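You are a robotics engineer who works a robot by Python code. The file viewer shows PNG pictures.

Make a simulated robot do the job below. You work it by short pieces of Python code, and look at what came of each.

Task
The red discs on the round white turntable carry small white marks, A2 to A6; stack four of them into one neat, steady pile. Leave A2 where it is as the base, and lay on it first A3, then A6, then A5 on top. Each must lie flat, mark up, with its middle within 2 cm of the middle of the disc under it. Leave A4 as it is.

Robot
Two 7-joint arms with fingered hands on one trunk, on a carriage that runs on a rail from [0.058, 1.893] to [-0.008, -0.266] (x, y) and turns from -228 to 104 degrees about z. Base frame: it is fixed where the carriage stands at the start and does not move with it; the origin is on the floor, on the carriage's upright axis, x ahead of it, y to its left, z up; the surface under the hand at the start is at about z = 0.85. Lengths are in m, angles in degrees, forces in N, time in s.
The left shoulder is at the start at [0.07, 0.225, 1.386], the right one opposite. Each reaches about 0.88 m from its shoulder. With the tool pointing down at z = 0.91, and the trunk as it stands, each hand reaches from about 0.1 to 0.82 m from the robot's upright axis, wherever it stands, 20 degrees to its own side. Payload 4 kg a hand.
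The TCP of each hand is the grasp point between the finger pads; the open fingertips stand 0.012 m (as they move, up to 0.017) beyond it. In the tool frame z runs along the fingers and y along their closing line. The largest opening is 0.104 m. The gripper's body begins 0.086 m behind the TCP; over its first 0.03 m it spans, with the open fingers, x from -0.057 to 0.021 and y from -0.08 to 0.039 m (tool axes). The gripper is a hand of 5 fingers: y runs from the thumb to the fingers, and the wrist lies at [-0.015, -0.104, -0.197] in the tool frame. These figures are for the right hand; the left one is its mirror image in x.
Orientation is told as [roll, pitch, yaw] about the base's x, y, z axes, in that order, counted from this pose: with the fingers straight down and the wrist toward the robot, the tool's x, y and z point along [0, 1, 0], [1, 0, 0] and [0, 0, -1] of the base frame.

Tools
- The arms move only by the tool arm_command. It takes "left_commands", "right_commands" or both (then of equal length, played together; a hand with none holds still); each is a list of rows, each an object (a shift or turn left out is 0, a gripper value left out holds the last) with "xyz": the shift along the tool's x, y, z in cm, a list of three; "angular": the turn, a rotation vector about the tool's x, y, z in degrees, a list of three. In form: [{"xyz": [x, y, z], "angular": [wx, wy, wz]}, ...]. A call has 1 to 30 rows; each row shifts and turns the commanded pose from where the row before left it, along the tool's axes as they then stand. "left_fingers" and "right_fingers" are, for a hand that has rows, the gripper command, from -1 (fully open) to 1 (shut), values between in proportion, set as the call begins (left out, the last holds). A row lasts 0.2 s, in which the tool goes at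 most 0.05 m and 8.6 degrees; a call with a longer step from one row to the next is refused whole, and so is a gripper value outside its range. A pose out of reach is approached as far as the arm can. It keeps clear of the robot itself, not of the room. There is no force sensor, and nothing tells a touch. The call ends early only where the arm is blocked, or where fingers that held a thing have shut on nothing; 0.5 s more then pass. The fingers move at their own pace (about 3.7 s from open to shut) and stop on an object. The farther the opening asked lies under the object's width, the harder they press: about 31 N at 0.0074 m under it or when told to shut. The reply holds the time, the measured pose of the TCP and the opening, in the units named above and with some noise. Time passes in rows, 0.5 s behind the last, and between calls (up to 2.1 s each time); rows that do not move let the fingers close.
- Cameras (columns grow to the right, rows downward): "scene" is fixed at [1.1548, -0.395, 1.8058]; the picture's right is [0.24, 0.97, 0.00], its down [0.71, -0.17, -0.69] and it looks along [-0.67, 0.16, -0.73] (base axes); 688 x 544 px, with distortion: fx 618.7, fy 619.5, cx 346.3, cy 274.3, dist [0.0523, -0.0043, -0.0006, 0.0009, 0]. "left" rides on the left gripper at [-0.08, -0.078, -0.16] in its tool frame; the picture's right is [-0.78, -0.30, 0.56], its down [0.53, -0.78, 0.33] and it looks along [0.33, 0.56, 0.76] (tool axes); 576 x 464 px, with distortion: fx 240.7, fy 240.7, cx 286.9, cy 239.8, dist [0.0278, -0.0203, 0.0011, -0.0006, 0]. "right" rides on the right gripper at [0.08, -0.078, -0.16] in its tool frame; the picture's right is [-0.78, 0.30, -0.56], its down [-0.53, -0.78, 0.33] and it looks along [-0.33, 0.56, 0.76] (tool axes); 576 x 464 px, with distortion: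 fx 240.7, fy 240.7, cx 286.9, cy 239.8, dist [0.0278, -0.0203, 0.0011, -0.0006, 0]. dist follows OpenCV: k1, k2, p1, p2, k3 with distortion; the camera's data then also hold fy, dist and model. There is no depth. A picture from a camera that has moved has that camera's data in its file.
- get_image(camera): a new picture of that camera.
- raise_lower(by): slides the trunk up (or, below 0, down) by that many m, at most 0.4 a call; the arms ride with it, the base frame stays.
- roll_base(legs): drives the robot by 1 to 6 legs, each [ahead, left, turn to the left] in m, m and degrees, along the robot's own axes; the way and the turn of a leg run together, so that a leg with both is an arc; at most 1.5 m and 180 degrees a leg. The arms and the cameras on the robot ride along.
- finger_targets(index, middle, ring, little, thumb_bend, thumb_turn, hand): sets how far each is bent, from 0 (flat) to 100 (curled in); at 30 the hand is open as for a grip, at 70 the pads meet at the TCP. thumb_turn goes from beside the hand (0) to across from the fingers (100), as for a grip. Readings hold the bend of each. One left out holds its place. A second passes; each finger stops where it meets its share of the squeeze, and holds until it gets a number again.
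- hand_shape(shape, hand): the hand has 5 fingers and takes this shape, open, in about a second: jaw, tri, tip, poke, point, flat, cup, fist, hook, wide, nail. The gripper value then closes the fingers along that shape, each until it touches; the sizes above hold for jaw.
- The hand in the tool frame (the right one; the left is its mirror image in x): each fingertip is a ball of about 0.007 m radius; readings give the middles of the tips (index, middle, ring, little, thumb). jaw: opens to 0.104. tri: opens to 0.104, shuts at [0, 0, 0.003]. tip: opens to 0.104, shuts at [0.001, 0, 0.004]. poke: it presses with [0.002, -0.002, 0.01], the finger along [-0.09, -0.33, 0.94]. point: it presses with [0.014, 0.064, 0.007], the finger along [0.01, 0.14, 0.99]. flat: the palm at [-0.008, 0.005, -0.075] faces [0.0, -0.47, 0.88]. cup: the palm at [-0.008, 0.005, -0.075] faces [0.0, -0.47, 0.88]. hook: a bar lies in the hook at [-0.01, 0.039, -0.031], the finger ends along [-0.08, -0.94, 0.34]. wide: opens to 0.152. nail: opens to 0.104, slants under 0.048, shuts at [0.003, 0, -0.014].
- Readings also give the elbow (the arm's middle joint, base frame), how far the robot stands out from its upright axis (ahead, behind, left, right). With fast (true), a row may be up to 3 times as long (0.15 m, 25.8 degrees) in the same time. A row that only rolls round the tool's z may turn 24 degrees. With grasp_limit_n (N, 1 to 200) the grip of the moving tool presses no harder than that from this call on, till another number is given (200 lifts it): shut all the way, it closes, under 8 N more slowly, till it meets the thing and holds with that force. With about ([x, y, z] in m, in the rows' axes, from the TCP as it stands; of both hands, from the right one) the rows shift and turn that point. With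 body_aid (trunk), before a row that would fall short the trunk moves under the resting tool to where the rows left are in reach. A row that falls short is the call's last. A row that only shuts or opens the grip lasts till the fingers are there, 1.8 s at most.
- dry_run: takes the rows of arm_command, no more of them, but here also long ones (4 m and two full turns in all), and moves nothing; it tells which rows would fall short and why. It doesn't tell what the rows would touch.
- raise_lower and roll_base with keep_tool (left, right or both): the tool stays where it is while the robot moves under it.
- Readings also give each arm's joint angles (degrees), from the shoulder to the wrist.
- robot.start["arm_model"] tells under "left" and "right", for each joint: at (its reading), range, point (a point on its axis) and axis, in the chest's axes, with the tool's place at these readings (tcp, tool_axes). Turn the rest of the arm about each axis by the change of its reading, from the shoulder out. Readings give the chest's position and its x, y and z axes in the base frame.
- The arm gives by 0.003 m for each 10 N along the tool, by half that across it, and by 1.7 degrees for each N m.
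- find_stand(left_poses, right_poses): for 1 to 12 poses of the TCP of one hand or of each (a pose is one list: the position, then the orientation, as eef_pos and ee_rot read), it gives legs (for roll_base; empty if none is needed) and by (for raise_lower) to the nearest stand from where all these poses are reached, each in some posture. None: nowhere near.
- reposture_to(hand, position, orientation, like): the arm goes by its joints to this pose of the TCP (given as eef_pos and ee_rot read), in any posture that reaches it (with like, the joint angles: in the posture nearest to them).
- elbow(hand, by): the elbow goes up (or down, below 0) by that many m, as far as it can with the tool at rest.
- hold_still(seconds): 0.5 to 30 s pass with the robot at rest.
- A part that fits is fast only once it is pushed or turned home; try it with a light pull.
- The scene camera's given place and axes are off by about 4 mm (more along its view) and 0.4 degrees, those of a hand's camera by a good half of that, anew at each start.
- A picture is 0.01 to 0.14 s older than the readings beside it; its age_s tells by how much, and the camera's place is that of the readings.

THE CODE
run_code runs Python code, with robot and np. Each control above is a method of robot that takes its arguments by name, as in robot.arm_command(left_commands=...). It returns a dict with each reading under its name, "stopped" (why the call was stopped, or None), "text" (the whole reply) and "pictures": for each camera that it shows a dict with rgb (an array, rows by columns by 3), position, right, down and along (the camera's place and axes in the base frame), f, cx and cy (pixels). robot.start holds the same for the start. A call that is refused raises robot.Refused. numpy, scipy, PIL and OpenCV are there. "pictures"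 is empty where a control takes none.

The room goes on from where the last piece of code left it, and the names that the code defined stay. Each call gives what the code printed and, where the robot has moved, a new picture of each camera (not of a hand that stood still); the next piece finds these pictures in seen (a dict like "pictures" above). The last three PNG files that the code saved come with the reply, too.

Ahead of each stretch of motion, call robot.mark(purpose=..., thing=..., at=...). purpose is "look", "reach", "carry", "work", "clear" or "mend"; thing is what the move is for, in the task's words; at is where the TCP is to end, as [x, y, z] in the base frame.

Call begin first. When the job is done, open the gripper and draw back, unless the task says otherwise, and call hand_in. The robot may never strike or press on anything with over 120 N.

Request:
begin()

```text
The code runs in /workdir/runs/start0.
time: 0.0
left_eef_pos: [0.6048, -0.0174, 1.3029]
left_ee_rot: [-0.1, 0.0, 0.1]
left_opening: 0.1035
left_shape: jaw
left_bend: [30.0, 30.0, 30.0, 30.0, 30.0, 97.0]
left_fingertips: [[-0.006, 0.058, 0.0036], [0.0102, 0.0602, 0.0039], [0.0272, 0.0598, -0.0002], [0.0428, 0.0572, -0.0191], [0.0003, -0.0588, 0.0018]]
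left_joint angles: [105.9, 15.5, -91.2, 88.5, 69.7, -82.8, 74.6]
left_elbow: [0.3925, 0.2981, 1.4779]
right_eef_pos: [0.362, -0.3739, 1.3766]
right_ee_rot: [-0.1, 0.0, 0.0]
right_opening: 0.1034
right_shape: jaw
right_bend: [30.0, 30.0, 30.0, 30.0, 30.0, 97.0]
right_fingertips: [[0.0056, 0.0575, 0.0032], [-0.0116, 0.0593, 0.0031], [-0.0275, 0.06, 0.0004], [-0.0421, 0.0566, -0.0193], [-0.0007, -0.0583, 0.0024]]
right_joint angles: [34.5, 75.1, 18.8, 130.7, -91.1, 111.8, -142.3]
right_elbow: [0.1288, -0.5563, 1.3302]
trunk travel left (down, up): [-0.881, 0.059]
robot x, y, heading: [-0.0016, 0.0033, 0.1]
stands out: [0.681, 0.228, 2.117, 0.631]
chest position: [-0.0001, 0.0001, 1.3861]
chest axes: [[1.0, 0.0, 0.0], [0.0, 1.0, 0.0], [0.0, 0.0, 1.0]]
at 0 s; pictures: scene, right, left
```

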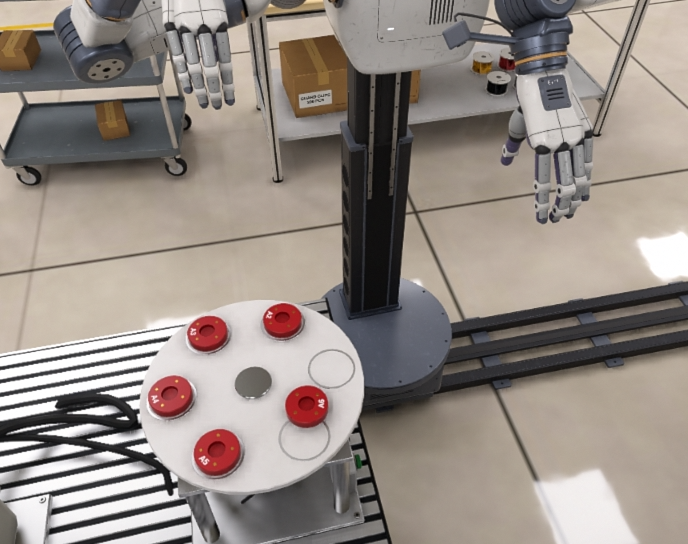

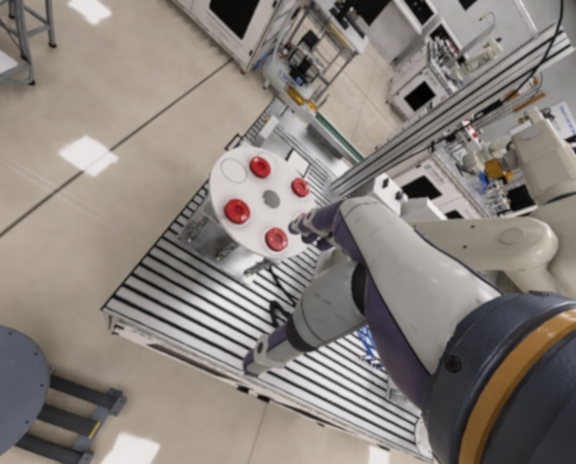

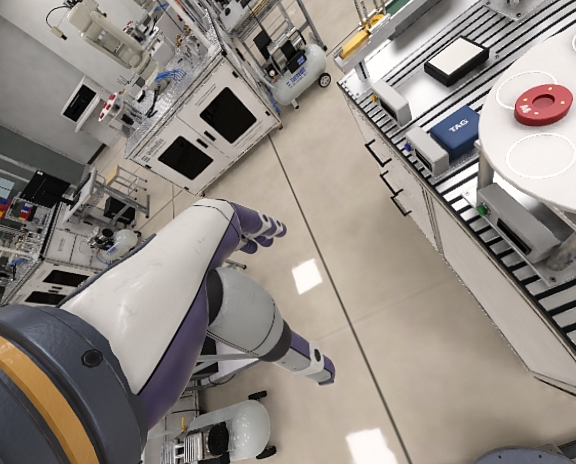

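```python
from PIL import Image
import cv2
print(robot.start.keys())
print(robot.start['text'])
P=robot.start['pictures']
for k,v in P.items():
    print(k,{a:b for a,b in v.items() if a!='rgb'})
print(robot.start['arm_model'])
def crop(p,box,s,name):
    im=Image.fromarray(p['rgb']).crop(box)
    im=im.resize((im.width*s,im.height*s),Image.BICUBIC); im.save(name)
crop(P['scene'],(120,280,380,520),4,'a.png')
crop(P['right'],(190,125,330,275),7,'b.png')
crop(P['left'],(456,20,576,220),5,'c.png')
```

```text
dict_keys(['stopped', 'text', 'time', 'left_eef_pos', 'left_ee_rot', 'left_opening', 'left_shape', 'left_bend', 'left_fingertips', 'left_joint angles', 'left_elbow', 'right_eef_pos', 'right_ee_rot', 'right_opening', 'right_shape', 'right_bend', 'right_fingertips', 'right_joint angles', 'right_elbow', 'trunk travel left (down, up)', 'robot x, y, heading', 'stands out', 'chest position', 'chest axes', 'pictures', 'arm_model'])
time: 0.0
left_eef_pos: [0.6048, -0.0174, 1.3029]
left_ee_rot: [-0.1, 0.0, 0.1]
left_opening: 0.1035
left_shape: jaw
left_bend: [30.0, 30.0, 30.0, 30.0, 30.0, 97.0]
left_fingertips: [[-0.006, 0.058, 0.0036], [0.0102, 0.0602, 0.0039], [0.0272, 0.0598, -0.0002], [0.0428, 0.0572, -0.0191], [0.0003, -0.0588, 0.0018]]
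left_joint angles: [105.9, 15.5, -91.2, 88.5, 69.7, -82.8, 74.6]
left_elbow: [0.3925, 0.2981, 1.4779]
right_eef_pos: [0.362, -0.3739, 1.3766]
right_ee_rot: [-0.1, 0.0, 0.0]
right_opening: 0.1034
right_shape: jaw
right_bend: [30.0, 30.0, 30.0, 30.0, 30.0, 97.0]
right_fingertips: [[0.0056, 0.0575, 0.0032], [-0.0116, 0.0593, 0.0031], [-0.0275, 0.06, 0.0004], [-0.0421, 0.0566, -0.0193], [-0.0007, -0.0583, 0.0024]]
right_joint angles: [34.5, 75.1, 18.8, 130.7, -91.1, 111.8, -142.3]
right_elbow: [0.1288, -0.5563, 1.3302]
trunk travel left (down, up): [-0.881, 0.059]
robot x, y, heading: [-0.0016, 0.0033, 0.1]
stands out: [0.681, 0.228, 2.117, 0.631]
chest position: [-0.0001, 0.0001, 1.3861]
chest axes: [[1.0, 0.0, 0.0], [0.0, 1.0, 0.0], [0.0, 0.0, 1.0]]
scene {'position': array([ 1.1548, -0.395 ,  1.8058]), 'right': array([0.2397, 0.9708, 0.    ]), 'down': array([ 0.7052, -0.1741, -0.6872]), 'along': array([-0.6672,  0.1647, -0.7264]), 'f': 618.7, 'cx': 346.3, 'cy': 274.3, 'fy': 619.5, 'dist': array([ 0.0523, -0.0043, -0.0006,  0.0009,  0.    ]), 'model': 'radial', 'age_s': 0.125}
right {'position': array([ 0.2837, -0.2948,  1.536 ]), 'right': array([ 0.2956, -0.7765,  0.5566]), 'down': array([-0.7778, -0.5339, -0.3317]), 'along': array([ 0.5547, -0.3349, -0.7617]), 'f': 240.7, 'cx': 286.9, 'cy': 239.8, 'fy': 240.7, 'dist': array([ 0.0278, -0.0203,  0.0011, -0.0006,  0.    ]), 'model': 'radial', 'age_s': 0.101}
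left {'position': array([ 0.5266, -0.0982,  1.4627]), 'right': array([-0.2956, -0.7773, -0.5552]), 'down': array([-0.7781,  0.5332, -0.3322]), 'along': array([ 0.5543,  0.3338, -0.7625]), 'f': 240.7, 'cx': 286.9, 'cy': 239.8, 'fy': 240.7, 'dist': array([ 0.0278, -0.0203,  0.0011, -0.0006,  0.    ]), 'model': 'radial', 'age_s': 0.104}
{'left': {'at': [105.87, 15.49, -91.23, 88.49, 69.69, -82.82, 74.6], 'range': [[-66.0, 170.0], [-23.0, 147.0], [-147.0, 147.0], [2.0, 144.0], [-164.0, 164.0], [-115.0, 115.0], [-172.0, 172.0]], 'point': [[0.07, 0.155, 0.0], [0.07, 0.225, 0.0], [0.1645, 0.2522, 0.0269], [0.3904, 0.2965, 0.0907], [0.4382, 0.2045, 0.102], [0.5006, -0.0036, 0.1149], [0.5337, -0.0036, 0.0709]], 'axis': [[0.0, -1.0, 0.0], [-0.2735, 0.0, 0.9619], [-0.9269, -0.2671, -0.2635], [0.2679, 0.0207, -0.9632], [-0.287, 0.9561, -0.0593], [-0.7696, -0.267, -0.58], [-0.6018, -0.0004, 0.7986]], 'slides': [False, False, False, False, False, False, False], 'tcp': [0.6051, -0.0185, -0.0824], 'tool_axes': [[-0.0014, 1.0, -0.0006], [1.0, 0.0014, 0.0], [0.0, -0.0006, -1.0]]}, 'right': {'at': [34.46, 75.14, 18.84, 130.72, -91.12, 111.81, -142.29], 'range': [[-66.0, 170.0], [-23.0, 147.0], [-147.0, 147.0], [2.0, 144.0], [-164.0, 164.0], [-115.0, 115.0], [-172.0, 172.0]], 'point': [[0.07, -0.155, 0.0], [0.07, -0.225, 0.0], [0.0848, -0.3236, -0.0216], [0.1314, -0.5553, -0.0561], [0.1786, -0.5129, 0.0267], [0.2576, -0.3893, 0.1875], [0.2907, -0.3893, 0.1436]], 'axis': [[0.0, -1.0, 0.0], [-0.8245, 0.0, -0.5658], [0.1451, -0.9665, -0.2115], [-0.7838, -0.2428, 0.5716], [0.3629, 0.5678, 0.7389], [-0.4885, 0.7911, -0.368], [0.6018, 0.0001, -0.7986]], 'slides': [False, False, False, False, False, False, False], 'tcp': [0.362, -0.3743, -0.0097], 'tool_axes': [[-0.0001, 1.0, 0.0001], [1.0, 0.0001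, 0.0], [0.0, 0.0001, -1.0]]}}
at 0 s; pictures: a.png, b.png, c.png
```

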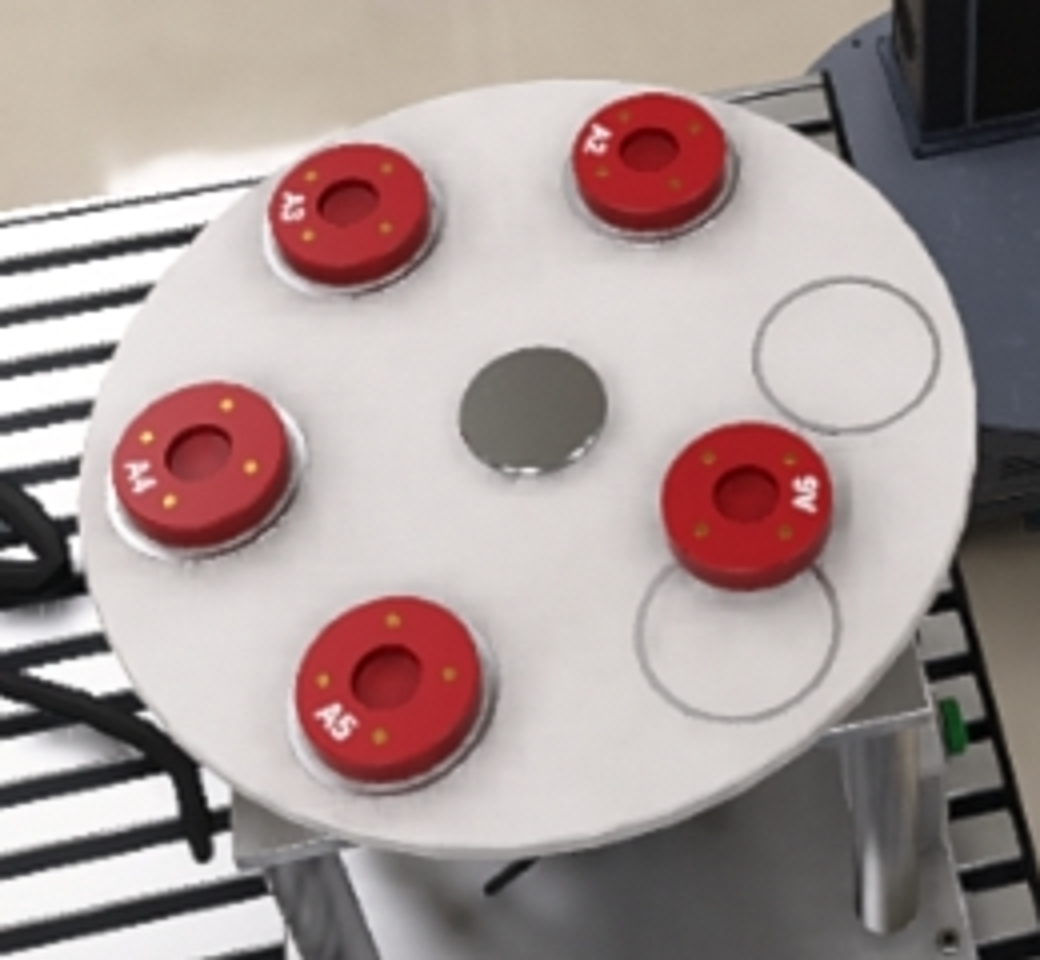

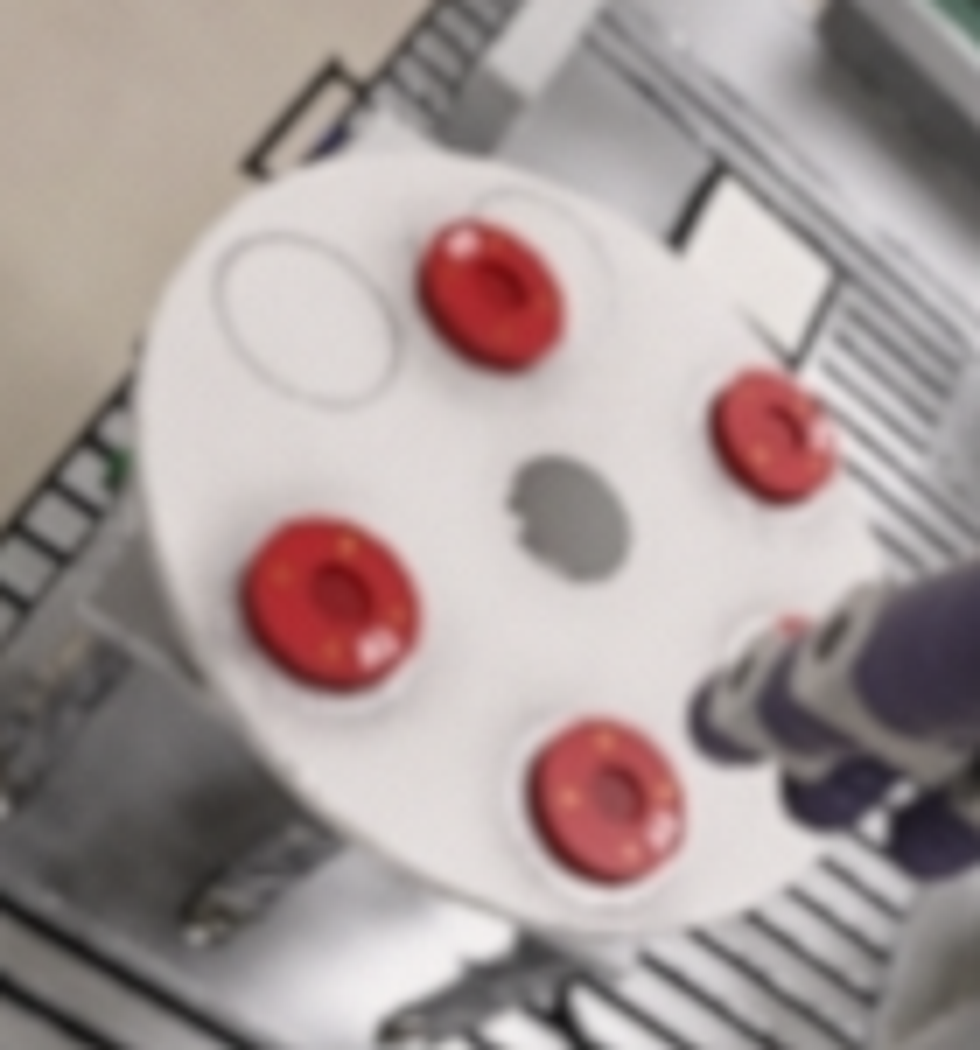

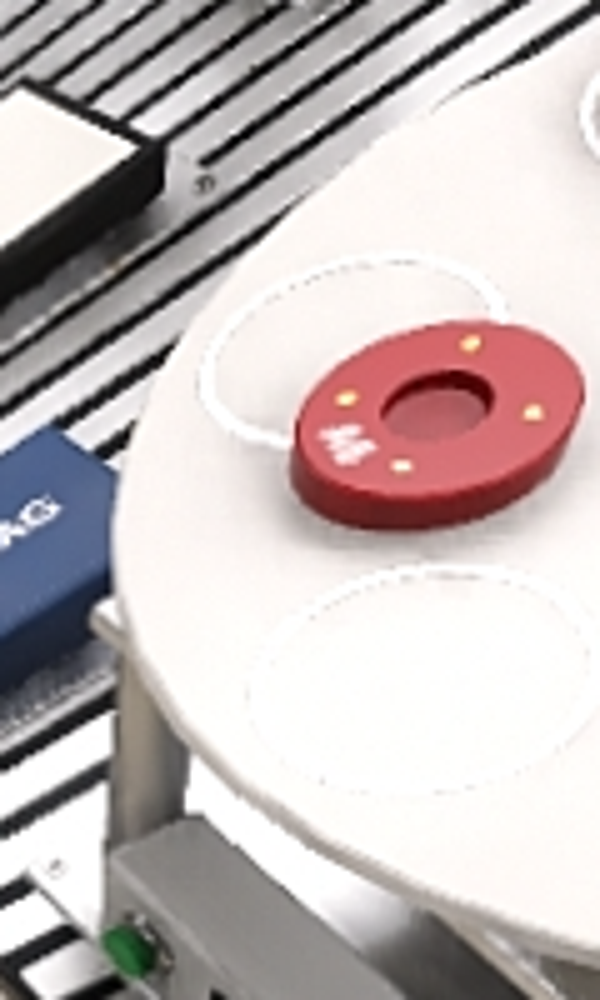

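```python
def Kd(p): return np.array([[p['f'],0,p['cx']],[0,p.get('fy',p['f']),p['cy']],[0,0,1.]]),np.array(p['dist'],float)
def Rc(p): return np.stack([p['right'],p['down'],p['along']],1)
def ray(p,uv):
    K,d=Kd(p); n=cv2.undistortPoints(np.array(uv,float).reshape(-1,1,2),K,d).reshape(-1,2)
    v=np.c_[n,np.ones(len(n))]@Rc(p).T
    v/=np.linalg.norm(v,axis=1)[:,None]
    return v[0] if np.ndim(uv)==1 else v
def proj(p,X):
    K,d=Kd(p); Xc=(np.atleast_2d(X)-p['position'])@Rc(p)
    uv=cv2.projectPoints(Xc.reshape(-1,1,3),np.zeros(3),np.zeros(3),K,d)[0].reshape(-1,2)
    return uv[0] if np.ndim(X)==1 else uv
def onz(p,uv,z):
    v=ray(p,uv); t=(z-p['position'][2])/v[...,2]
    return p['position']+v*np.asarray(t)[...,None]
def tri(obs):
    A=np.zeros((3,3));b=np.zeros(3)
    for p,uv in obs:
        v=ray(p,uv);M=np.eye(3)-np.outer(v,v);A+=M;b+=M@p['position']
    X=np.linalg.solve(A,b)
    return X,[np.round(proj(p,X)-uv,1) for p,uv in obs]
def un(uv,o,s): return (np.array(uv,float)+.5)/s-.5+np.array(o)
S={k:un(v,(120,280),4) for k,v in dict(A2=(650,150),A3=(348,202),A4=(199,454),A5=(386,677),A6=(746,494),hub=(533,408)).items()}
Rr={k:un(v,(190,125),7) for k,v in dict(A2=(342,597),A3=(617,797),A5=(778,430),A6=(497,287),hub=(571,517)).items()}
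L={'A6':un((437,405),(456,20),5)}
for k in Rr:
    print(k,tri([(P['scene'],S[k]),(P['right'],Rr[k])]))
print(tri([(P['scene'],S['A6']),(P['left'],L['A6'])]))
print(tri([(P['scene'],S['A6']),(P['left'],L['A6']),(P['right'],Rr['A6'])]))
```

```text
A2 (array([ 0.58188545, -0.35004833,  1.11688308]), [array([-1. ,  0.1]), array([-0.5, -0.4])])
A3 (array([ 0.57855872, -0.45667712,  1.11565221]), [array([-0.6, -0.1]), array([-0.3, -0.2])])
A5 (array([ 0.76339017, -0.46146809,  1.11402889]), [array([-0.6, -0. ]), array([-0.2, -0.2])])
A6 (array([ 0.72860678, -0.34389693,  1.11548949]), [array([-0.8,  0.1]), array([-0.3, -0.3])])
hub (array([ 0.67263484, -0.40565494,  1.10518979]), [array([-0.8, -0. ]), array([-0.3, -0.3])])
(array([ 0.73123293, -0.34117327,  1.11703992]), [array([1.6, 0.7]), array([ 2.4, -0.9])])
(array([ 0.73069129, -0.34276492,  1.11515999]), [array([0.4, 1.4]), array([ 3.7, -0.4]), array([-0.5, -1. ])])
at 0 s; pictures: none, as the robot has not moved
```

```python
from scipy.optimize import least_squares
def avg(cam,n=6):
    ps=[robot.get_image(camera=cam)['pictures'][cam] for _ in range(n)]
    p=dict(ps[0]); p['rgb']=np.mean([q['rgb'] for q in ps],0).round().astype(np.uint8)
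    for k in ['position','right','down','along']: p[k]=np.mean([q[k] for q in ps],0)
    return p
P0={c:avg(c) for c in ['scene','right','left']}
def circ(c,r,n=90):
    a=np.linspace(0,2*np.pi,n); return np.c_[c[0]+r*np.cos(a),c[1]+r*np.sin(a),np.full(n,c[2])]
def overlay(p,box,s,curves,name,pts=()):
    im=np.array(Image.fromarray(p['rgb']).crop(box).resize(((box[2]-box[0])*s,(box[3]-box[1])*s),Image.BICUBIC))
    for X,col in curves:
        uv=(proj(p,X)-box[:2]+.5)*s-.5
        cv2.polylines(im,[np.round(uv*16).astype(np.int32)],False,col,1,cv2.LINE_AA,4)
    for X,col in pts:
        uv=(proj(p,np.array(X))-box[:2]+.5)*s-.5
        cv2.circle(im,tuple(int(v) for v in np.round(uv)),3,col,-1)
    Image.fromarray(im).save(name)
def redmask(p,s=4):
    im=cv2.resize(p['rgb'],None,fx=s,fy=s,interpolation=cv2.INTER_CUBIC).astype(float)
    return ((im[...,0]-im[...,1])>0.5*im[...,1])&((im[...,0]-im[...,1])>35)&((im[...,1]-im[...,2])<25)
def contour_at(p,X,s=4):
    m=redmask(p,s).astype(np.uint8)
    cs,_=cv2.findContours(m,cv2.RETR_EXTERNAL,cv2.CHAIN_APPROX_NONE)
    uv=(proj(p,X)+.5)*s-.5
    c=max(cs,key=lambda c:cv2.pointPolygonTest(c,tuple(uv),True))
    return (c[:,0,:]+.5)/s-.5
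def silres(p,c,r,h,pts):
    uv=np.r_[proj(p,circ(c,r)),proj(p,circ([c[0],c[1],c[2]-h],r))]
    a=np.linspace(0,2*np.pi,48,endpoint=False);D=np.c_[np.cos(a),np.sin(a)]
    return (uv@D.T).max(0)-(pts@D.T).max(0)
C={k:onz(P0['scene'],S[k],1.1155) for k in S}
for k,cams in dict(A2=['scene','right'],A3=['scene','right'],A5=['scene','right'],A6=['scene','right','left'],A4=['scene']).items():
    for cam in cams:
        pts=contour_at(P0[cam],C[k])
        r=least_squares(lambda x:silres(P0[cam],[x[0],x[1],1.1155],x[2],x[3],pts),[C[k][0],C[k][1],.028,.012],x_scale=.001)
        print(k,cam,r.x.round(4),np.std(r.fun).round(2),C[k].round(4))
cur=[]
for k in ['A2','A3','A4','A5','A6']:
    cur+=[(circ(C[k],.028),(0,255,0)),(circ(C[k]-[0,0,.013],.028),(0,0,255))]
overlay(P0['scene'],(120,280,380,520),4,cur,'a.png')
crop(P0['right'],(150,60,470,330),4,'b.png')
```

```text
A2 scene [ 0.581  -0.349   0.0273  0.012 ] 0.21 [ 0.581  -0.3486  1.1155]
A2 right [ 0.5821 -0.3505  0.0263  0.0104] 0.08 [ 0.581  -0.3486  1.1155]
A3 scene [ 0.579  -0.4559  0.0271  0.012 ] 0.15 [ 0.5787 -0.456   1.1155]
A3 right [ 0.5782 -0.4559  0.0252  0.0096] 0.22 [ 0.5787 -0.456   1.1155]
A5 scene [ 0.7647 -0.4604  0.0272  0.0122] 0.15 [ 0.7644 -0.4606  1.1155]
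A5 right [ 0.762  -0.4625  0.025   0.0104] 0.15 [ 0.7644 -0.4606  1.1155]
A6 scene [ 0.7288 -0.3428  0.0272  0.0123] 0.12 [ 0.7287 -0.3429  1.1155]
A6 right [ 0.7277 -0.3457  0.0261  0.0096] 0.12 [ 0.7287 -0.3429  1.1155]
A6 left [ 0.7321 -0.3391  0.0272  0.0115] 0.19 [ 0.7287 -0.3429  1.1155]
A4 scene [ 0.6708 -0.5115  0.0269  0.0126] 0.16 [ 0.6712 -0.5115  1.1155]
at 0 s; pictures: a.png, b.png
```

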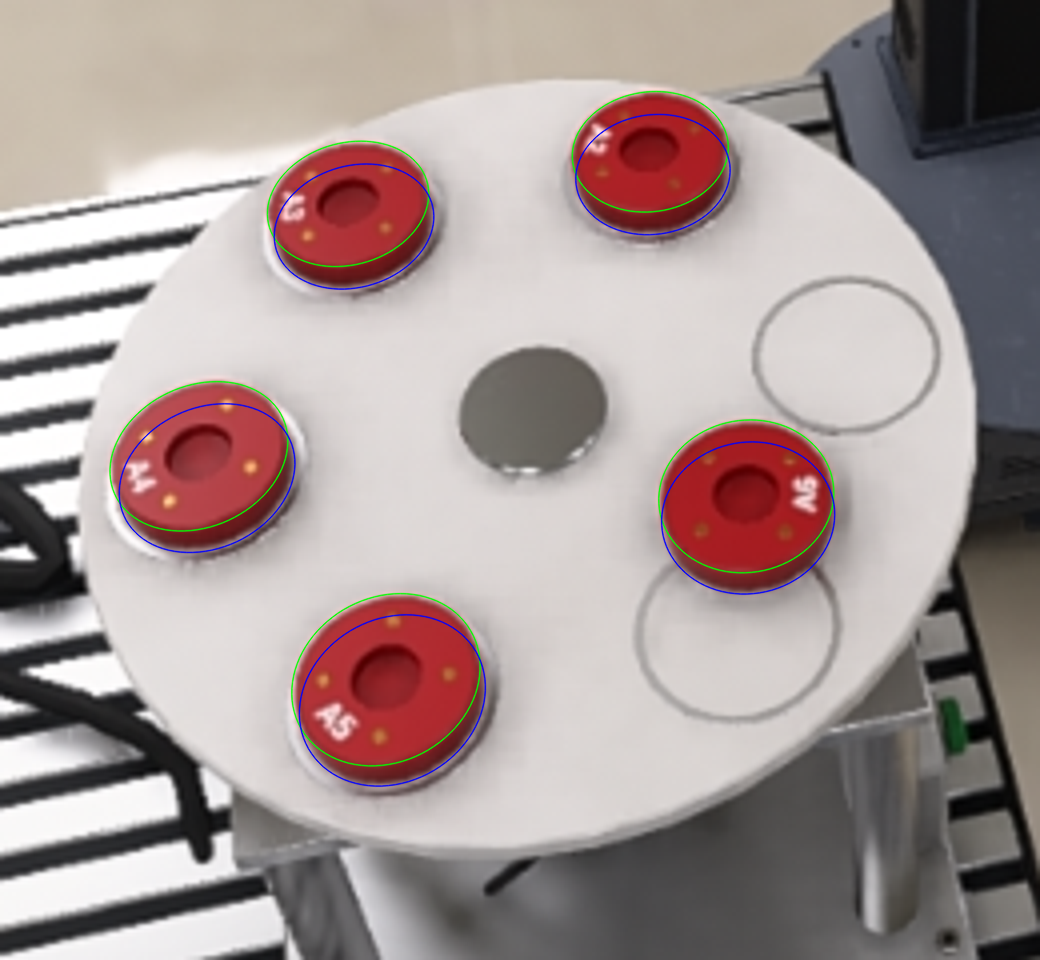

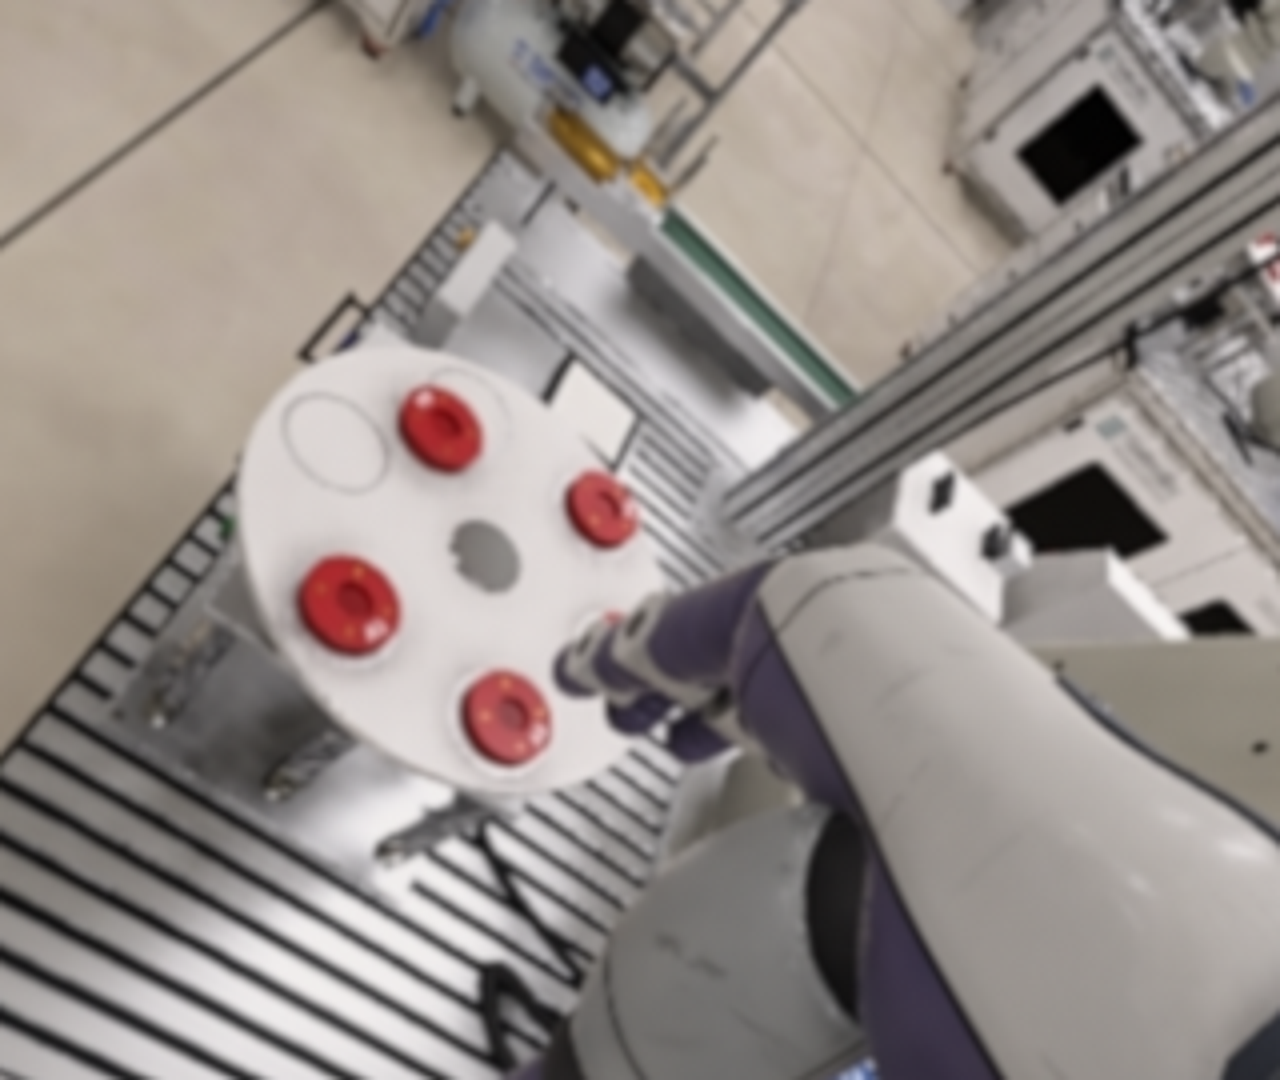

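```python
from scipy.spatial.transform import Rotation as Ro, Slerp
R0=np.array([[0,1,0],[1,0,0],[0,0,-1.]]).T
def RT(rpy): return Ro.from_euler('xyz',rpy,degrees=True).as_matrix()@R0
def rows_from(p,R,poses):
    rows=[]
    for q,Q in poses:
        rows.append({'xyz':(R.T@(np.array(q)-p)*100).tolist(),'angular':Ro.from_matrix(R.T@Q).as_rotvec(degrees=True).tolist()})
        p,R=np.array(q),Q
    return rows
st=robot.start
p0=np.array(st['right_eef_pos']);Rs=RT(st['right_ee_rot'])
for yaw in [0,-15,15]:
    Q=RT([0,0,yaw]);poses=[]
    for k in ['A3','A2','A6','A2','A5','A2']:
        c=C[k]
        poses+=[([c[0],c[1],1.19],Q),([c[0],c[1],1.12],Q),([c[0],c[1],1.19],Q)]
    r=robot.dry_run(right_commands=rows_from(p0,Rs,poses))
    print(yaw,r['text'])
```

```text
0 right hand would fall short: row 13, 14, 15 (row 13: joint 7 at its end (1 is at the shoulder); short by 0.037 m and 0.0 degrees; another posture of the arm reaches the last pose; with body_aid the robot looks for a place from which the rows are in reach)
right fingertips at the last pose, as now bent (base frame): [[0.639, -0.343, 1.187], [0.64, -0.36, 1.186], [0.64, -0.377, 1.19], [0.638, -0.392, 1.209], [0.522, -0.349, 1.188]]
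-15 every row is in reach
right fingertips at the last pose, as now bent (base frame): [[0.639, -0.358, 1.187], [0.635, -0.374, 1.186], [0.631, -0.391, 1.19], [0.625, -0.405, 1.209], [0.524, -0.333, 1.188]]
15 right hand would fall short: row 1, 2, 3, 7, 8, 9, 13, 14, 15, 16 (row 1: joint 7 at its end (1 is at the shoulder); short by 0.057 m and 3.0 degrees; another posture of the arm reaches the last pose; with body_aid the robot looks for a place from which the rows are in reach)
right fingertips at the last pose, as now bent (base frame): [[0.636, -0.328, 1.187], [0.641, -0.344, 1.186], [0.645, -0.36, 1.19], [0.647, -0.375, 1.209], [0.524, -0.364, 1.188]]
at 0 s; pictures: scene
```

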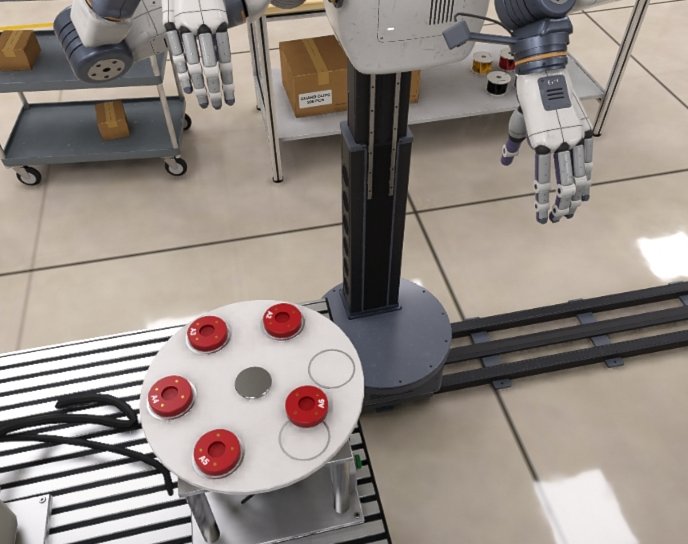

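```python
AM=robot.start['arm_model']['right']
def fk(q):
    T=np.eye(4);pts=[]
    for i in range(7):
        a=np.array(AM['axis'][i]);a=a/np.linalg.norm(a);pt=np.array(AM['point'][i])
        pts.append(T[:3,:3]@pt+T[:3,3])
        R=Ro.from_rotvec(a*np.radians(q[i]-AM['at'][i])).as_matrix()
        M=np.eye(4);M[:3,:3]=R;M[:3,3]=pt-R@pt;T=T@M
    ch=np.array([0,0,1.3861])
    return T[:3,:3]@np.array(AM['tcp'])+T[:3,3]+ch,T[:3,:3]@np.array(AM['tool_axes']).T,np.array(pts)+ch
rg=np.array(AM['range'])
def ik(p,R,q0):
    def f(q):
        a,B,_=fk(q);return np.r_[(a-p)*1000,Ro.from_matrix(B@R.T).as_rotvec(degrees=True)*5,(q-q0)*.02]
    r=least_squares(f,np.clip(q0,rg[:,0]+.01,rg[:,1]-.01),bounds=(rg[:,0],rg[:,1]));return r.x,np.linalg.norm(r.fun[:6])
for yaw in [-15,-30]:
    q=np.array(AM['at']);p=p0;y=0
    for k in ['A3','A2','A6','A2','A5','A2']:
        t=np.r_[C[k][:2],1.12]
        for s in np.linspace(.1,1,10): q,e=ik(p+(t-p)*s,RT([0,0,y+(yaw-y)*s]),q)
        p=t;y=yaw;print(yaw,k,q.round(),round(e,2),fk(q)[2][3].round(3))
for yaw in [-10,-20,-30,-40]:
    Q=RT([0,0,yaw]);poses=[]
    for k in ['A3','A2','A6','A2','A5','A2']:
        c=C[k]
        poses+=[([c[0],c[1],1.19],Q),([c[0],c[1],1.12],Q),([c[0],c[1],1.19],Q)]
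    r=robot.dry_run(right_commands=rows_from(p0,Rs,poses))
    print(yaw,r['text'].split('\n')[0])
```

```text
-15 A3 [  25.   52.   -8.   98. -140.   80. -155.] 0.0 [ 0.178 -0.49   1.202]
-15 A2 [  30.   43.  -17.  107. -150.   89. -144.] 0.0 [ 0.213 -0.453  1.177]
-15 A6 [  53.   28.  -26.   69. -155.   77. -155.] 0.0 [ 0.323 -0.379  1.218]
-15 A2 [  30.   43.  -17.  107. -150.   89. -144.] 0.0 [ 0.213 -0.453  1.177]
-15 A5 [  65.   31.  -29.   40. -145.   63. -172.] 0.01 [ 0.346 -0.392  1.278]
-15 A2 [  32.   47.  -23.  107. -147.   86. -140.] 0.0 [ 0.211 -0.47   1.197]
-30 A3 [  28.   51.  -14.   99. -149.   86. -137.] 0.0 [ 0.189 -0.488  1.205]
-30 A2 [  33.   42.  -22.  107. -157.   96. -128.] 0.0 [ 0.227 -0.446  1.18 ]
-30 A6 [  55.   27.  -30.   68. -163.   82. -138.] 0.0 [ 0.332 -0.37   1.223]
-30 A2 [  33.   42.  -22.  107. -157.   96. -128.] 0.0 [ 0.227 -0.446  1.18 ]
-30 A5 [  65.   29.  -28.   41. -158.   67. -154.] 0.0 [ 0.352 -0.38   1.273]
-30 A2 [  33.   42.  -22.  107. -158.   96. -129.] 0.0 [ 0.227 -0.445  1.179]
-10 every row is in reach
-20 every row is in reach
-30 every row is in reach
-40 every row is in reach
at 0 s; pictures: scene
```

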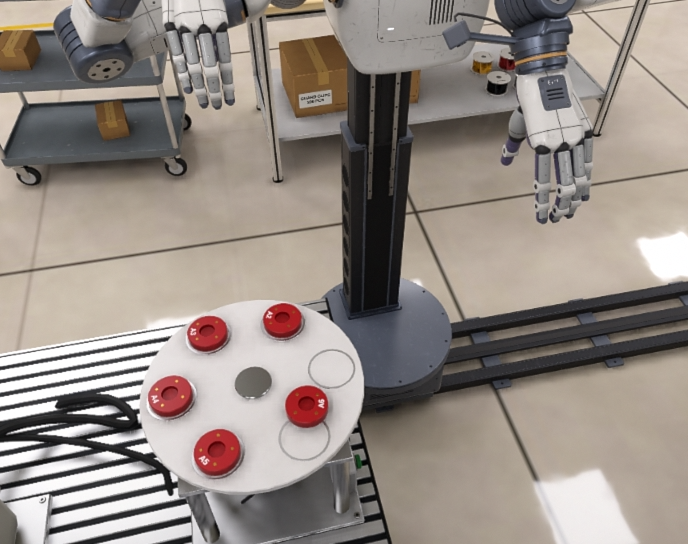

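```python
print('post foot',onz(P0['right'],(331,186),0.85))
YAW=-25;Q=RT([0,0,YAW])
cmd={'p':p0.copy(),'R':Rs.copy()}
def g_of(w): return float(1-2*w/0.104)
def smooth_path(pts,n,rad=0.03):
    pts=[np.array(p,float) for p in pts];D=[pts[0]]
    for i in range(1,len(pts)-1):
        a,b,c=pts[i-1:i+2]
        la,lc=np.linalg.norm(a-b),np.linalg.norm(c-b)
        u=b+(a-b)/la*min(rad,la*.55);v=b+(c-b)/lc*min(rad,lc*(.55 if i==len(pts)-2 else .45))
        D+=[(1-t)**2*u+2*t*(1-t)*b+t*t*v for t in np.linspace(0,1,15)]
    D.append(pts[-1]);D=np.array(D)
    s=np.r_[0,np.cumsum(np.linalg.norm(np.diff(D,axis=0),axis=1))]
    t=np.arange(1,n+1)/n;e=3*t**2-2*t**3
    return np.stack([np.interp(e*s[-1],s,D[:,i]) for i in range(3)],1),e
def show(r):
    print('stopped',r['stopped'],'t',r['time'])
    for k in ['eef_pos','ee_rot','opening','bend','fingertips','joint angles']: print(k,r['right_'+k])
    T=np.array(r['right_eef_pos'])+np.array(r['right_fingertips'])@RT(r['right_ee_rot']).T
    print('tips base',T.round(4).tolist())
def go(wps,n,R=None,rad=0.03,**kw):
    global last
    R=cmd['R'] if R is None else R
    X,e=smooth_path([cmd['p']]+list(wps),n,rad)
    sl=Slerp([0,1],Ro.from_matrix([cmd['R'],R]))
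    rows=rows_from(cmd['p'],cmd['R'],[(x,sl(min(1,t)).as_matrix()) for x,t in zip(X,e)])
    r=robot.arm_command(right_commands=rows,**kw)
    cmd['p']=X[-1].copy();cmd['R']=R;last=r
    print('aim',cmd['p'].round(4));show(r)
    if r['stopped']: print(r['text'])
    return r
tgt=[C['A3'][0],C['A3'][1]+.002,1.165]
robot.mark(purpose='reach',thing='disc A3',at=[float(v) for v in tgt])
r=robot.hand_shape(shape='tri',hand='right');show(r)
r=go([[tgt[0]-.015,tgt[1]+.005,1.23],tgt],14,R=Q,rad=.06,right_fingers=g_of(.076))
```

```text
post foot [ 1.20002757 -0.71380085  0.85      ]
stopped None t 0.9
eef_pos [0.3619, -0.3739, 1.3766]
ee_rot [-0.1, 0.0, 0.0]
opening 0.1023
bend [31.0, 30.0, 92.0, 92.0, 30.0, 97.0]
fingertips [[0.0077, 0.0576, 0.0028], [-0.0091, 0.0595, 0.0045], [-0.0255, -0.0078, -0.0513], [-0.037, -0.0093, -0.0555], [-0.0007, -0.0583, 0.0024]]
joint angles [34.5, 75.1, 18.8, 130.7, -91.1, 111.8, -142.3]
tips base [[0.4195, -0.3662, 1.3738], [0.4214, -0.383, 1.3721], [0.3541, -0.3993, 1.4279], [0.3526, -0.4108, 1.4322], [0.3036, -0.3746, 1.3742]]
aim [ 0.5787 -0.454   1.165 ]
stopped None t 4.2
eef_pos [0.5808, -0.452, 1.1655]
ee_rot [0.1, 0.3, -25.0]
opening 0.0744
bend [41.0, 41.0, 95.0, 96.0, 42.0, 99.0]
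fingertips [[0.0095, 0.0449, 0.004], [-0.0087, 0.0446, 0.0044], [-0.0248, -0.007, -0.0546], [-0.037, -0.0076, -0.0614], [0.0001, -0.047, 0.0027]]
joint angles [-42.4, 121.9, 19.8, 99.8, -109.7, 41.5, -107.1]
tips base [[0.6255, -0.4624, 1.1613], [0.6175, -0.4787, 1.1609], [0.5642, -0.4717, 1.2201], [0.5585, -0.4826, 1.2269], [0.5382, -0.432, 1.163]]
at 4 s; pictures: scene, right
```

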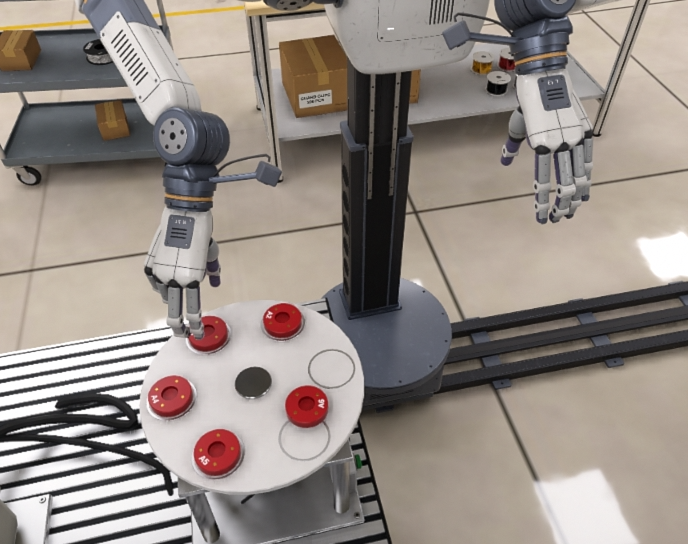

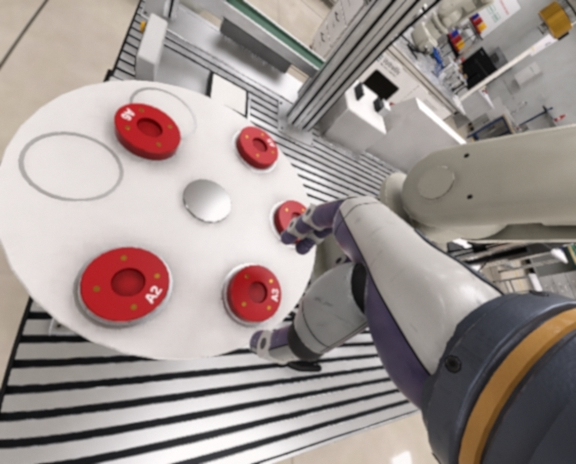

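```python
r=robot.get_image(camera='right');print(r['text'])
P1={c:avg(c) for c in ['scene','right']}
cur=[]
for k in ['A2','A3','A4','A5','A6']:
    cur+=[(circ(C[k],.027),(0,255,0)),(circ(C[k]-[0,0,.012],.027),(0,0,255)),(circ(C[k],.01),(0,255,0))]
overlay(P1['right'],(60,80,340,370),4,cur,'a.png')
crop(P1['right'],(60,80,340,370),4,'b.png')
crop(P1['scene'],(120,220,320,380),5,'c.png')
```

```text
taken
at 4 s; pictures: a.png, b.png, c.png
```

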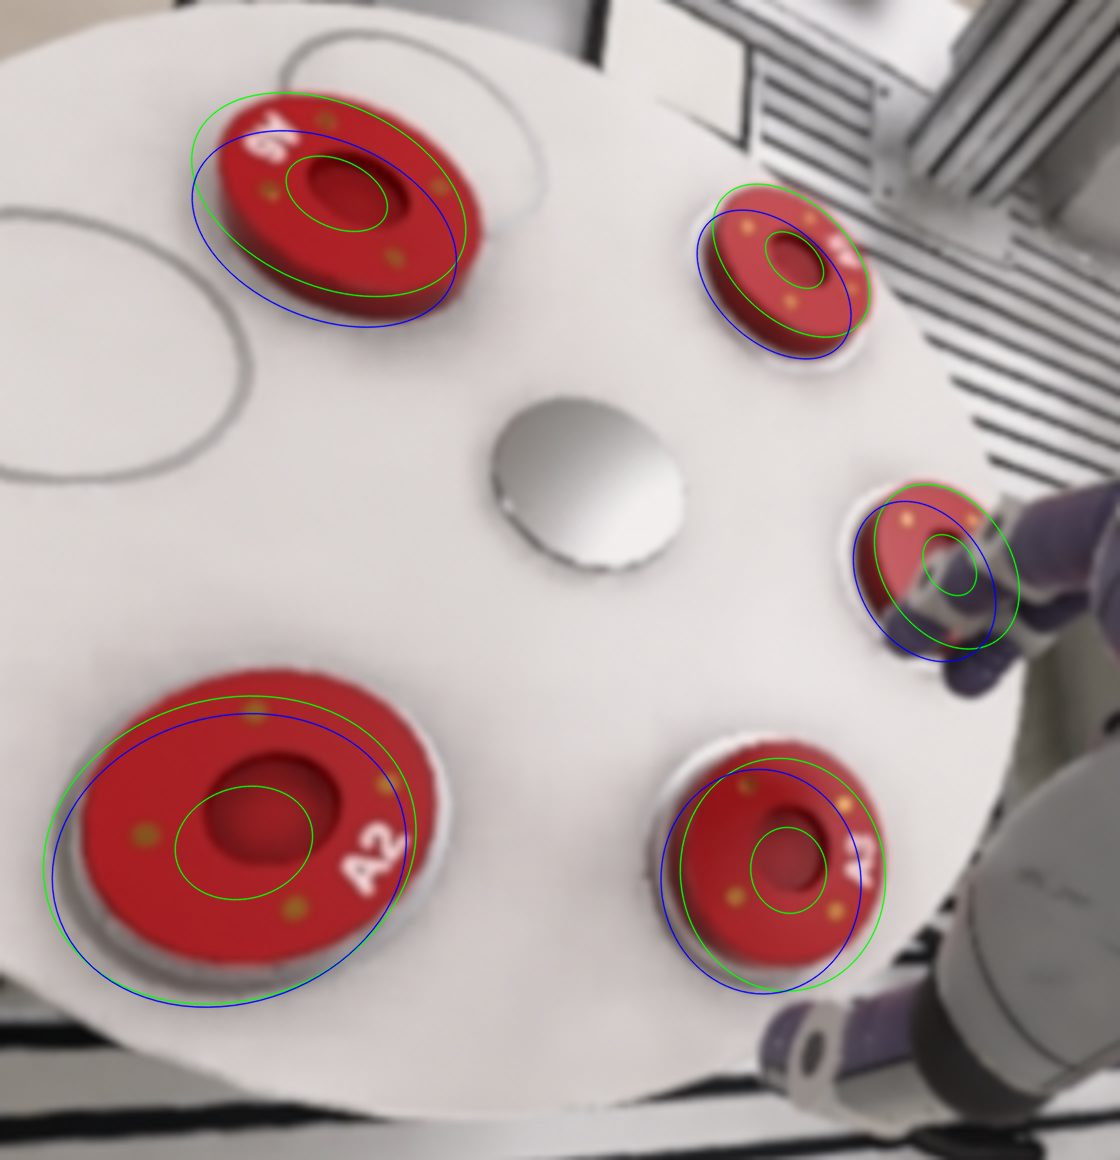

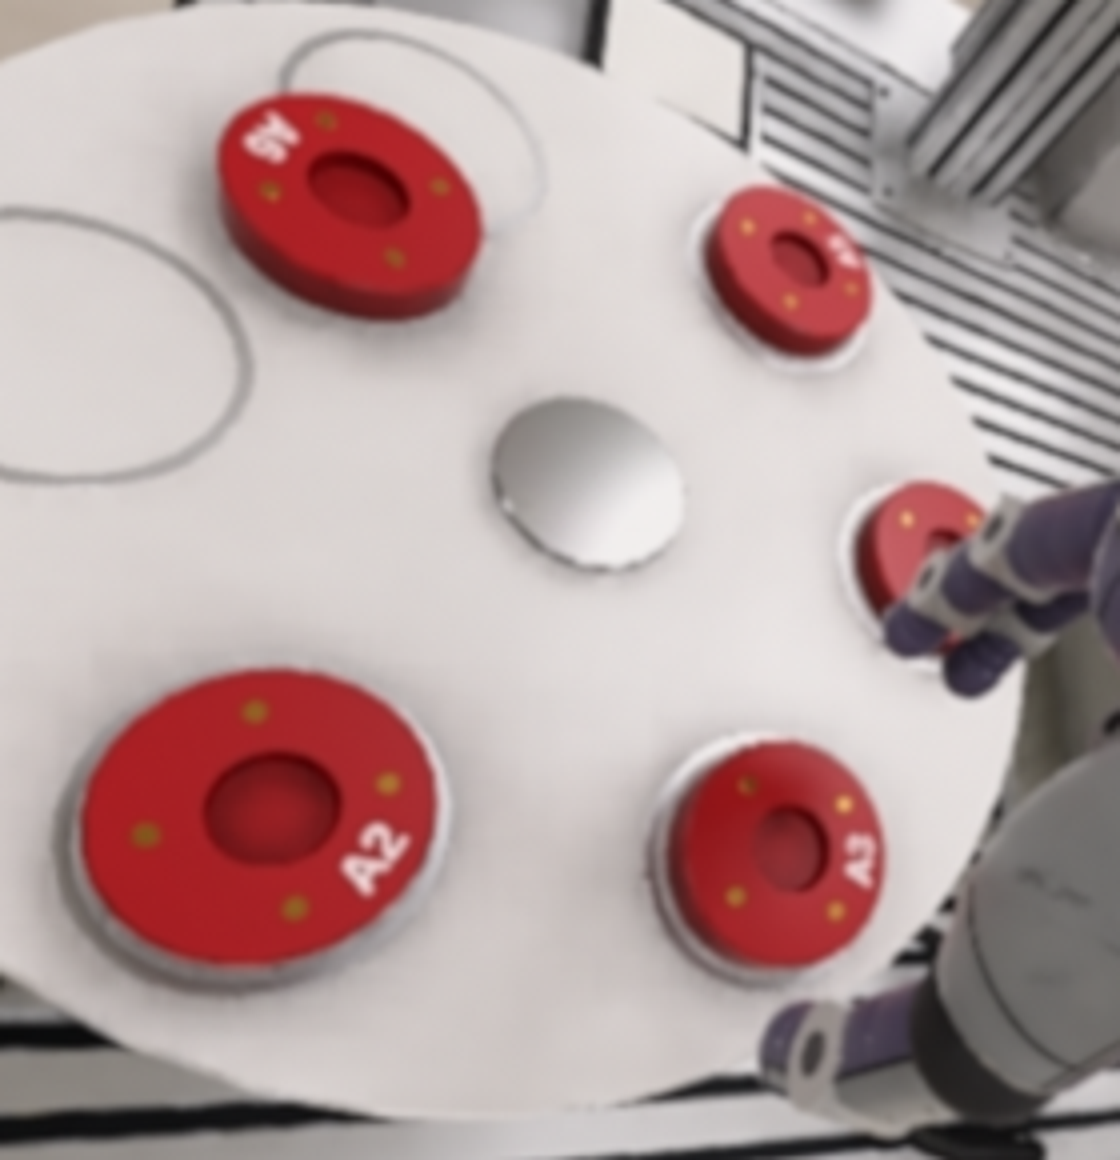

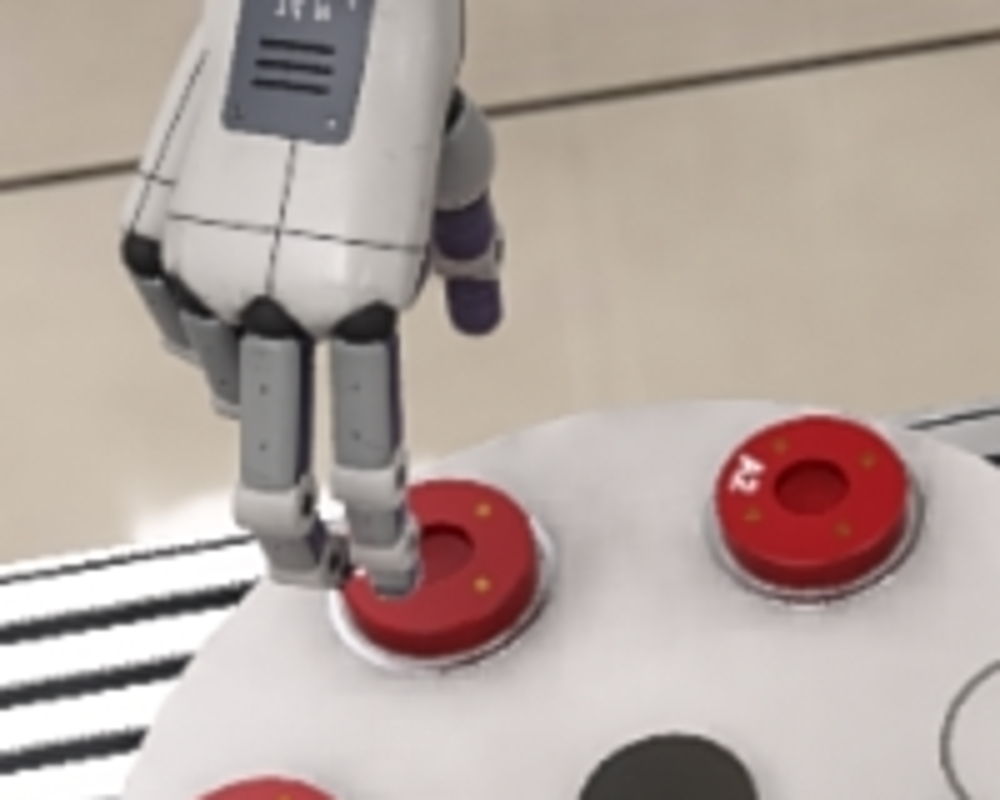

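```python
def refine(p,uv,rad=2.2):
    im=p['rgb'].astype(float);y=im[...,1]-im[...,2]
    uv=np.array(uv,float)
    for _ in range(4):
        g=np.arange(-rad,rad+.01,.25);U,V=np.meshgrid(uv[0]+g,uv[1]+g)
        w=cv2.remap(y.astype(np.float32),U.astype(np.float32),V.astype(np.float32),cv2.INTER_CUBIC)
        w=np.clip(w-(w.max()*.5+np.percentile(w,20)*.5),0,None)
        uv=np.array([(U*w).sum(),(V*w).sum()])/w.sum()
    return uv
dots=[]
def adddots(cam,p,o,s,d,sig):
    for k,l in d.items():
        for uv in l:
            a=un(uv,o,s);b=refine(p,a)
            dots.append((cam,p,k,b if np.linalg.norm(a-b)<1 else a,sig))
adddots('scene',P0['scene'],(120,280),4,dict(A2=[(625,117),(695,128),(674,183),(602,172)],A3=[(311,176),(386,167),(385,227),(308,235)],A4=[(227,404),(250,467),(169,501),(147,437)],A5=[(393,621),(448,674),(379,736),(322,680)],A6=[(708,458),(789,460),(785,532),(701,530)]),.25)
adddots('right',P1['right'],(60,80),4,dict(A2=[(255,711),(388,783),(295,908),(146,834)],A3=[(747,785),(844,803),(836,911),(736,896)],A6=[(326,121),(440,186),(395,258),(270,191)],A5=[(748,227),(810,217),(851,289),(790,301)],A4=[(907,519)]),.3)
adddots('right',P0['right'],(190,125),7,dict(A2=[(348,545),(398,612),(332,648),(282,575)],A3=[(604,741),(667,790),(630,852),(568,798)],A5=[(762,452)]),.4)
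adddots('left',P0['left'],(456,20),5,dict(A6=[(471,343),(533,412),(402,466),(346,398)]),.4)
names=['A2','A3','A4','A5','A6'];cams=['scene','right','left']
def corr(p,e):
    R=Rc(p);u,_,vt=np.linalg.svd(R);R=u@vt
    q=dict(p);q['position']=p['position']+R@e[:3];R2=R@Ro.from_rotvec(e[3:]).as_matrix()
    q['right'],q['down'],q['along']=R2.T;return q
x0=[1.113,.018]
for k in names:
    d=[onz(p,uv,1.1155)-C[k] for cam,p,kk,uv,s in dots if kk==k and cam=='scene'][0]
    x0+=[C[k][0],C[k][1],np.arctan2(d[1],d[0])]
x0=np.r_[x0,np.zeros(18)]
sg=np.r_[[.003,.003,.005],[np.radians(.3)]*3];SG=np.r_[sg,sg*.6,sg*.6]
extra=[]
def res(x):
    E=dict(zip(cams,x[17:].reshape(3,6)));out=[]
    for cam,p,k,uv,s in dots:
        i=2+3*names.index(k);a=x[i+2]+np.arange(4)*np.pi/2
        X=np.c_[x[i]+x[1]*np.cos(a),x[i+1]+x[1]*np.sin(a),np.full(4,x[0])]
        d=proj(corr(p,E[cam]),X)-uv;out+=list(d[np.argmin(np.linalg.norm(d,axis=1))]/s)
    for cam,p,X,uv,s in extra: out+=list((proj(corr(p,E[cam]),X)-uv)/s)
    return np.r_[out,x[17:]/SG]
def solve():
    global sol,E
    sol=least_squares(res,x0,x_scale=.001,loss='soft_l1');x=sol.x
    sd=np.sqrt(np.diag(np.linalg.inv(sol.jac.T@sol.jac)))
    print('z',x[0].round(4),sd[0].round(4),'rho',x[1].round(4),'rms',np.std(sol.fun).round(2))
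    for i,k in enumerate(names): print(k,x[2+3*i:4+3*i].round(4),sd[2+3*i:4+3*i].round(4))
    E=dict(zip(cams,x[17:].reshape(3,6)))
    for c in cams: print(c,(E[c][:3]*1000).round(1),np.degrees(E[c][3:]).round(2))
solve()
# tool pose from the camera's data
camT=Rs.T@(P['right']['position']-p0);camR=Rs.T@Rc(P['right'])
def toolpose(p):
    R=Rc(p)@camR.T;return p['position']-R@camT,R
tp,tR=toolpose(P1['right']);print(camT,tp,Ro.from_matrix(tR@R0.T).as_euler('xyz',degrees=True))
tips=tp+np.array(last['right_fingertips'])@tR.T
def ball(p,X,r=.007):
    v=X-p['position'];v/=np.linalg.norm(v);a=np.cross(v,[0,0,1]);a/=np.linalg.norm(a);b=np.cross(v,a)
    t=np.linspace(0,2*np.pi,40);return X+r*(np.outer(np.cos(t),a)+np.outer(np.sin(t),b))
pr=corr(P1['right'],E['right']);ps=corr(P1['scene'],E['scene'])
overlay(pr,(210,180,370,380),5,[(ball(pr,tips[i]),(0,255,0)) for i in (0,1,4)],'a.png')
overlay(ps,(130,240,250,360),8,[(ball(ps,tips[i]),(0,255,0)) for i in (0,1,4)],'b.png')
```

```text
z 1.11 0.0026 rho 0.019 rms 0.39
A2 [ 0.5868 -0.352 ] [0.0016 0.0014]
A3 [ 0.5836 -0.4601] [0.0014 0.0014]
A4 [ 0.676  -0.5169] [0.0016 0.0016]
A5 [ 0.7713 -0.4655] [0.0019 0.0016]
A6 [ 0.7361 -0.3463] [0.0019 0.0016]
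scene [-0.4  3.3 -9.6] [-0.33  0.02  0.29]
right [ 0.1  1.5 -1.2] [ 0.15  0.07 -0.16]
left [ 0.6 -0.4 -1.4] [0.03 0.06 0.01]
[ 0.07882167 -0.0783     -0.15953781] [ 0.58232914 -0.45276402  1.16479442] [  0.07620777   0.26640715 -24.91224533]
at 4 s; pictures: a.png, b.png
```

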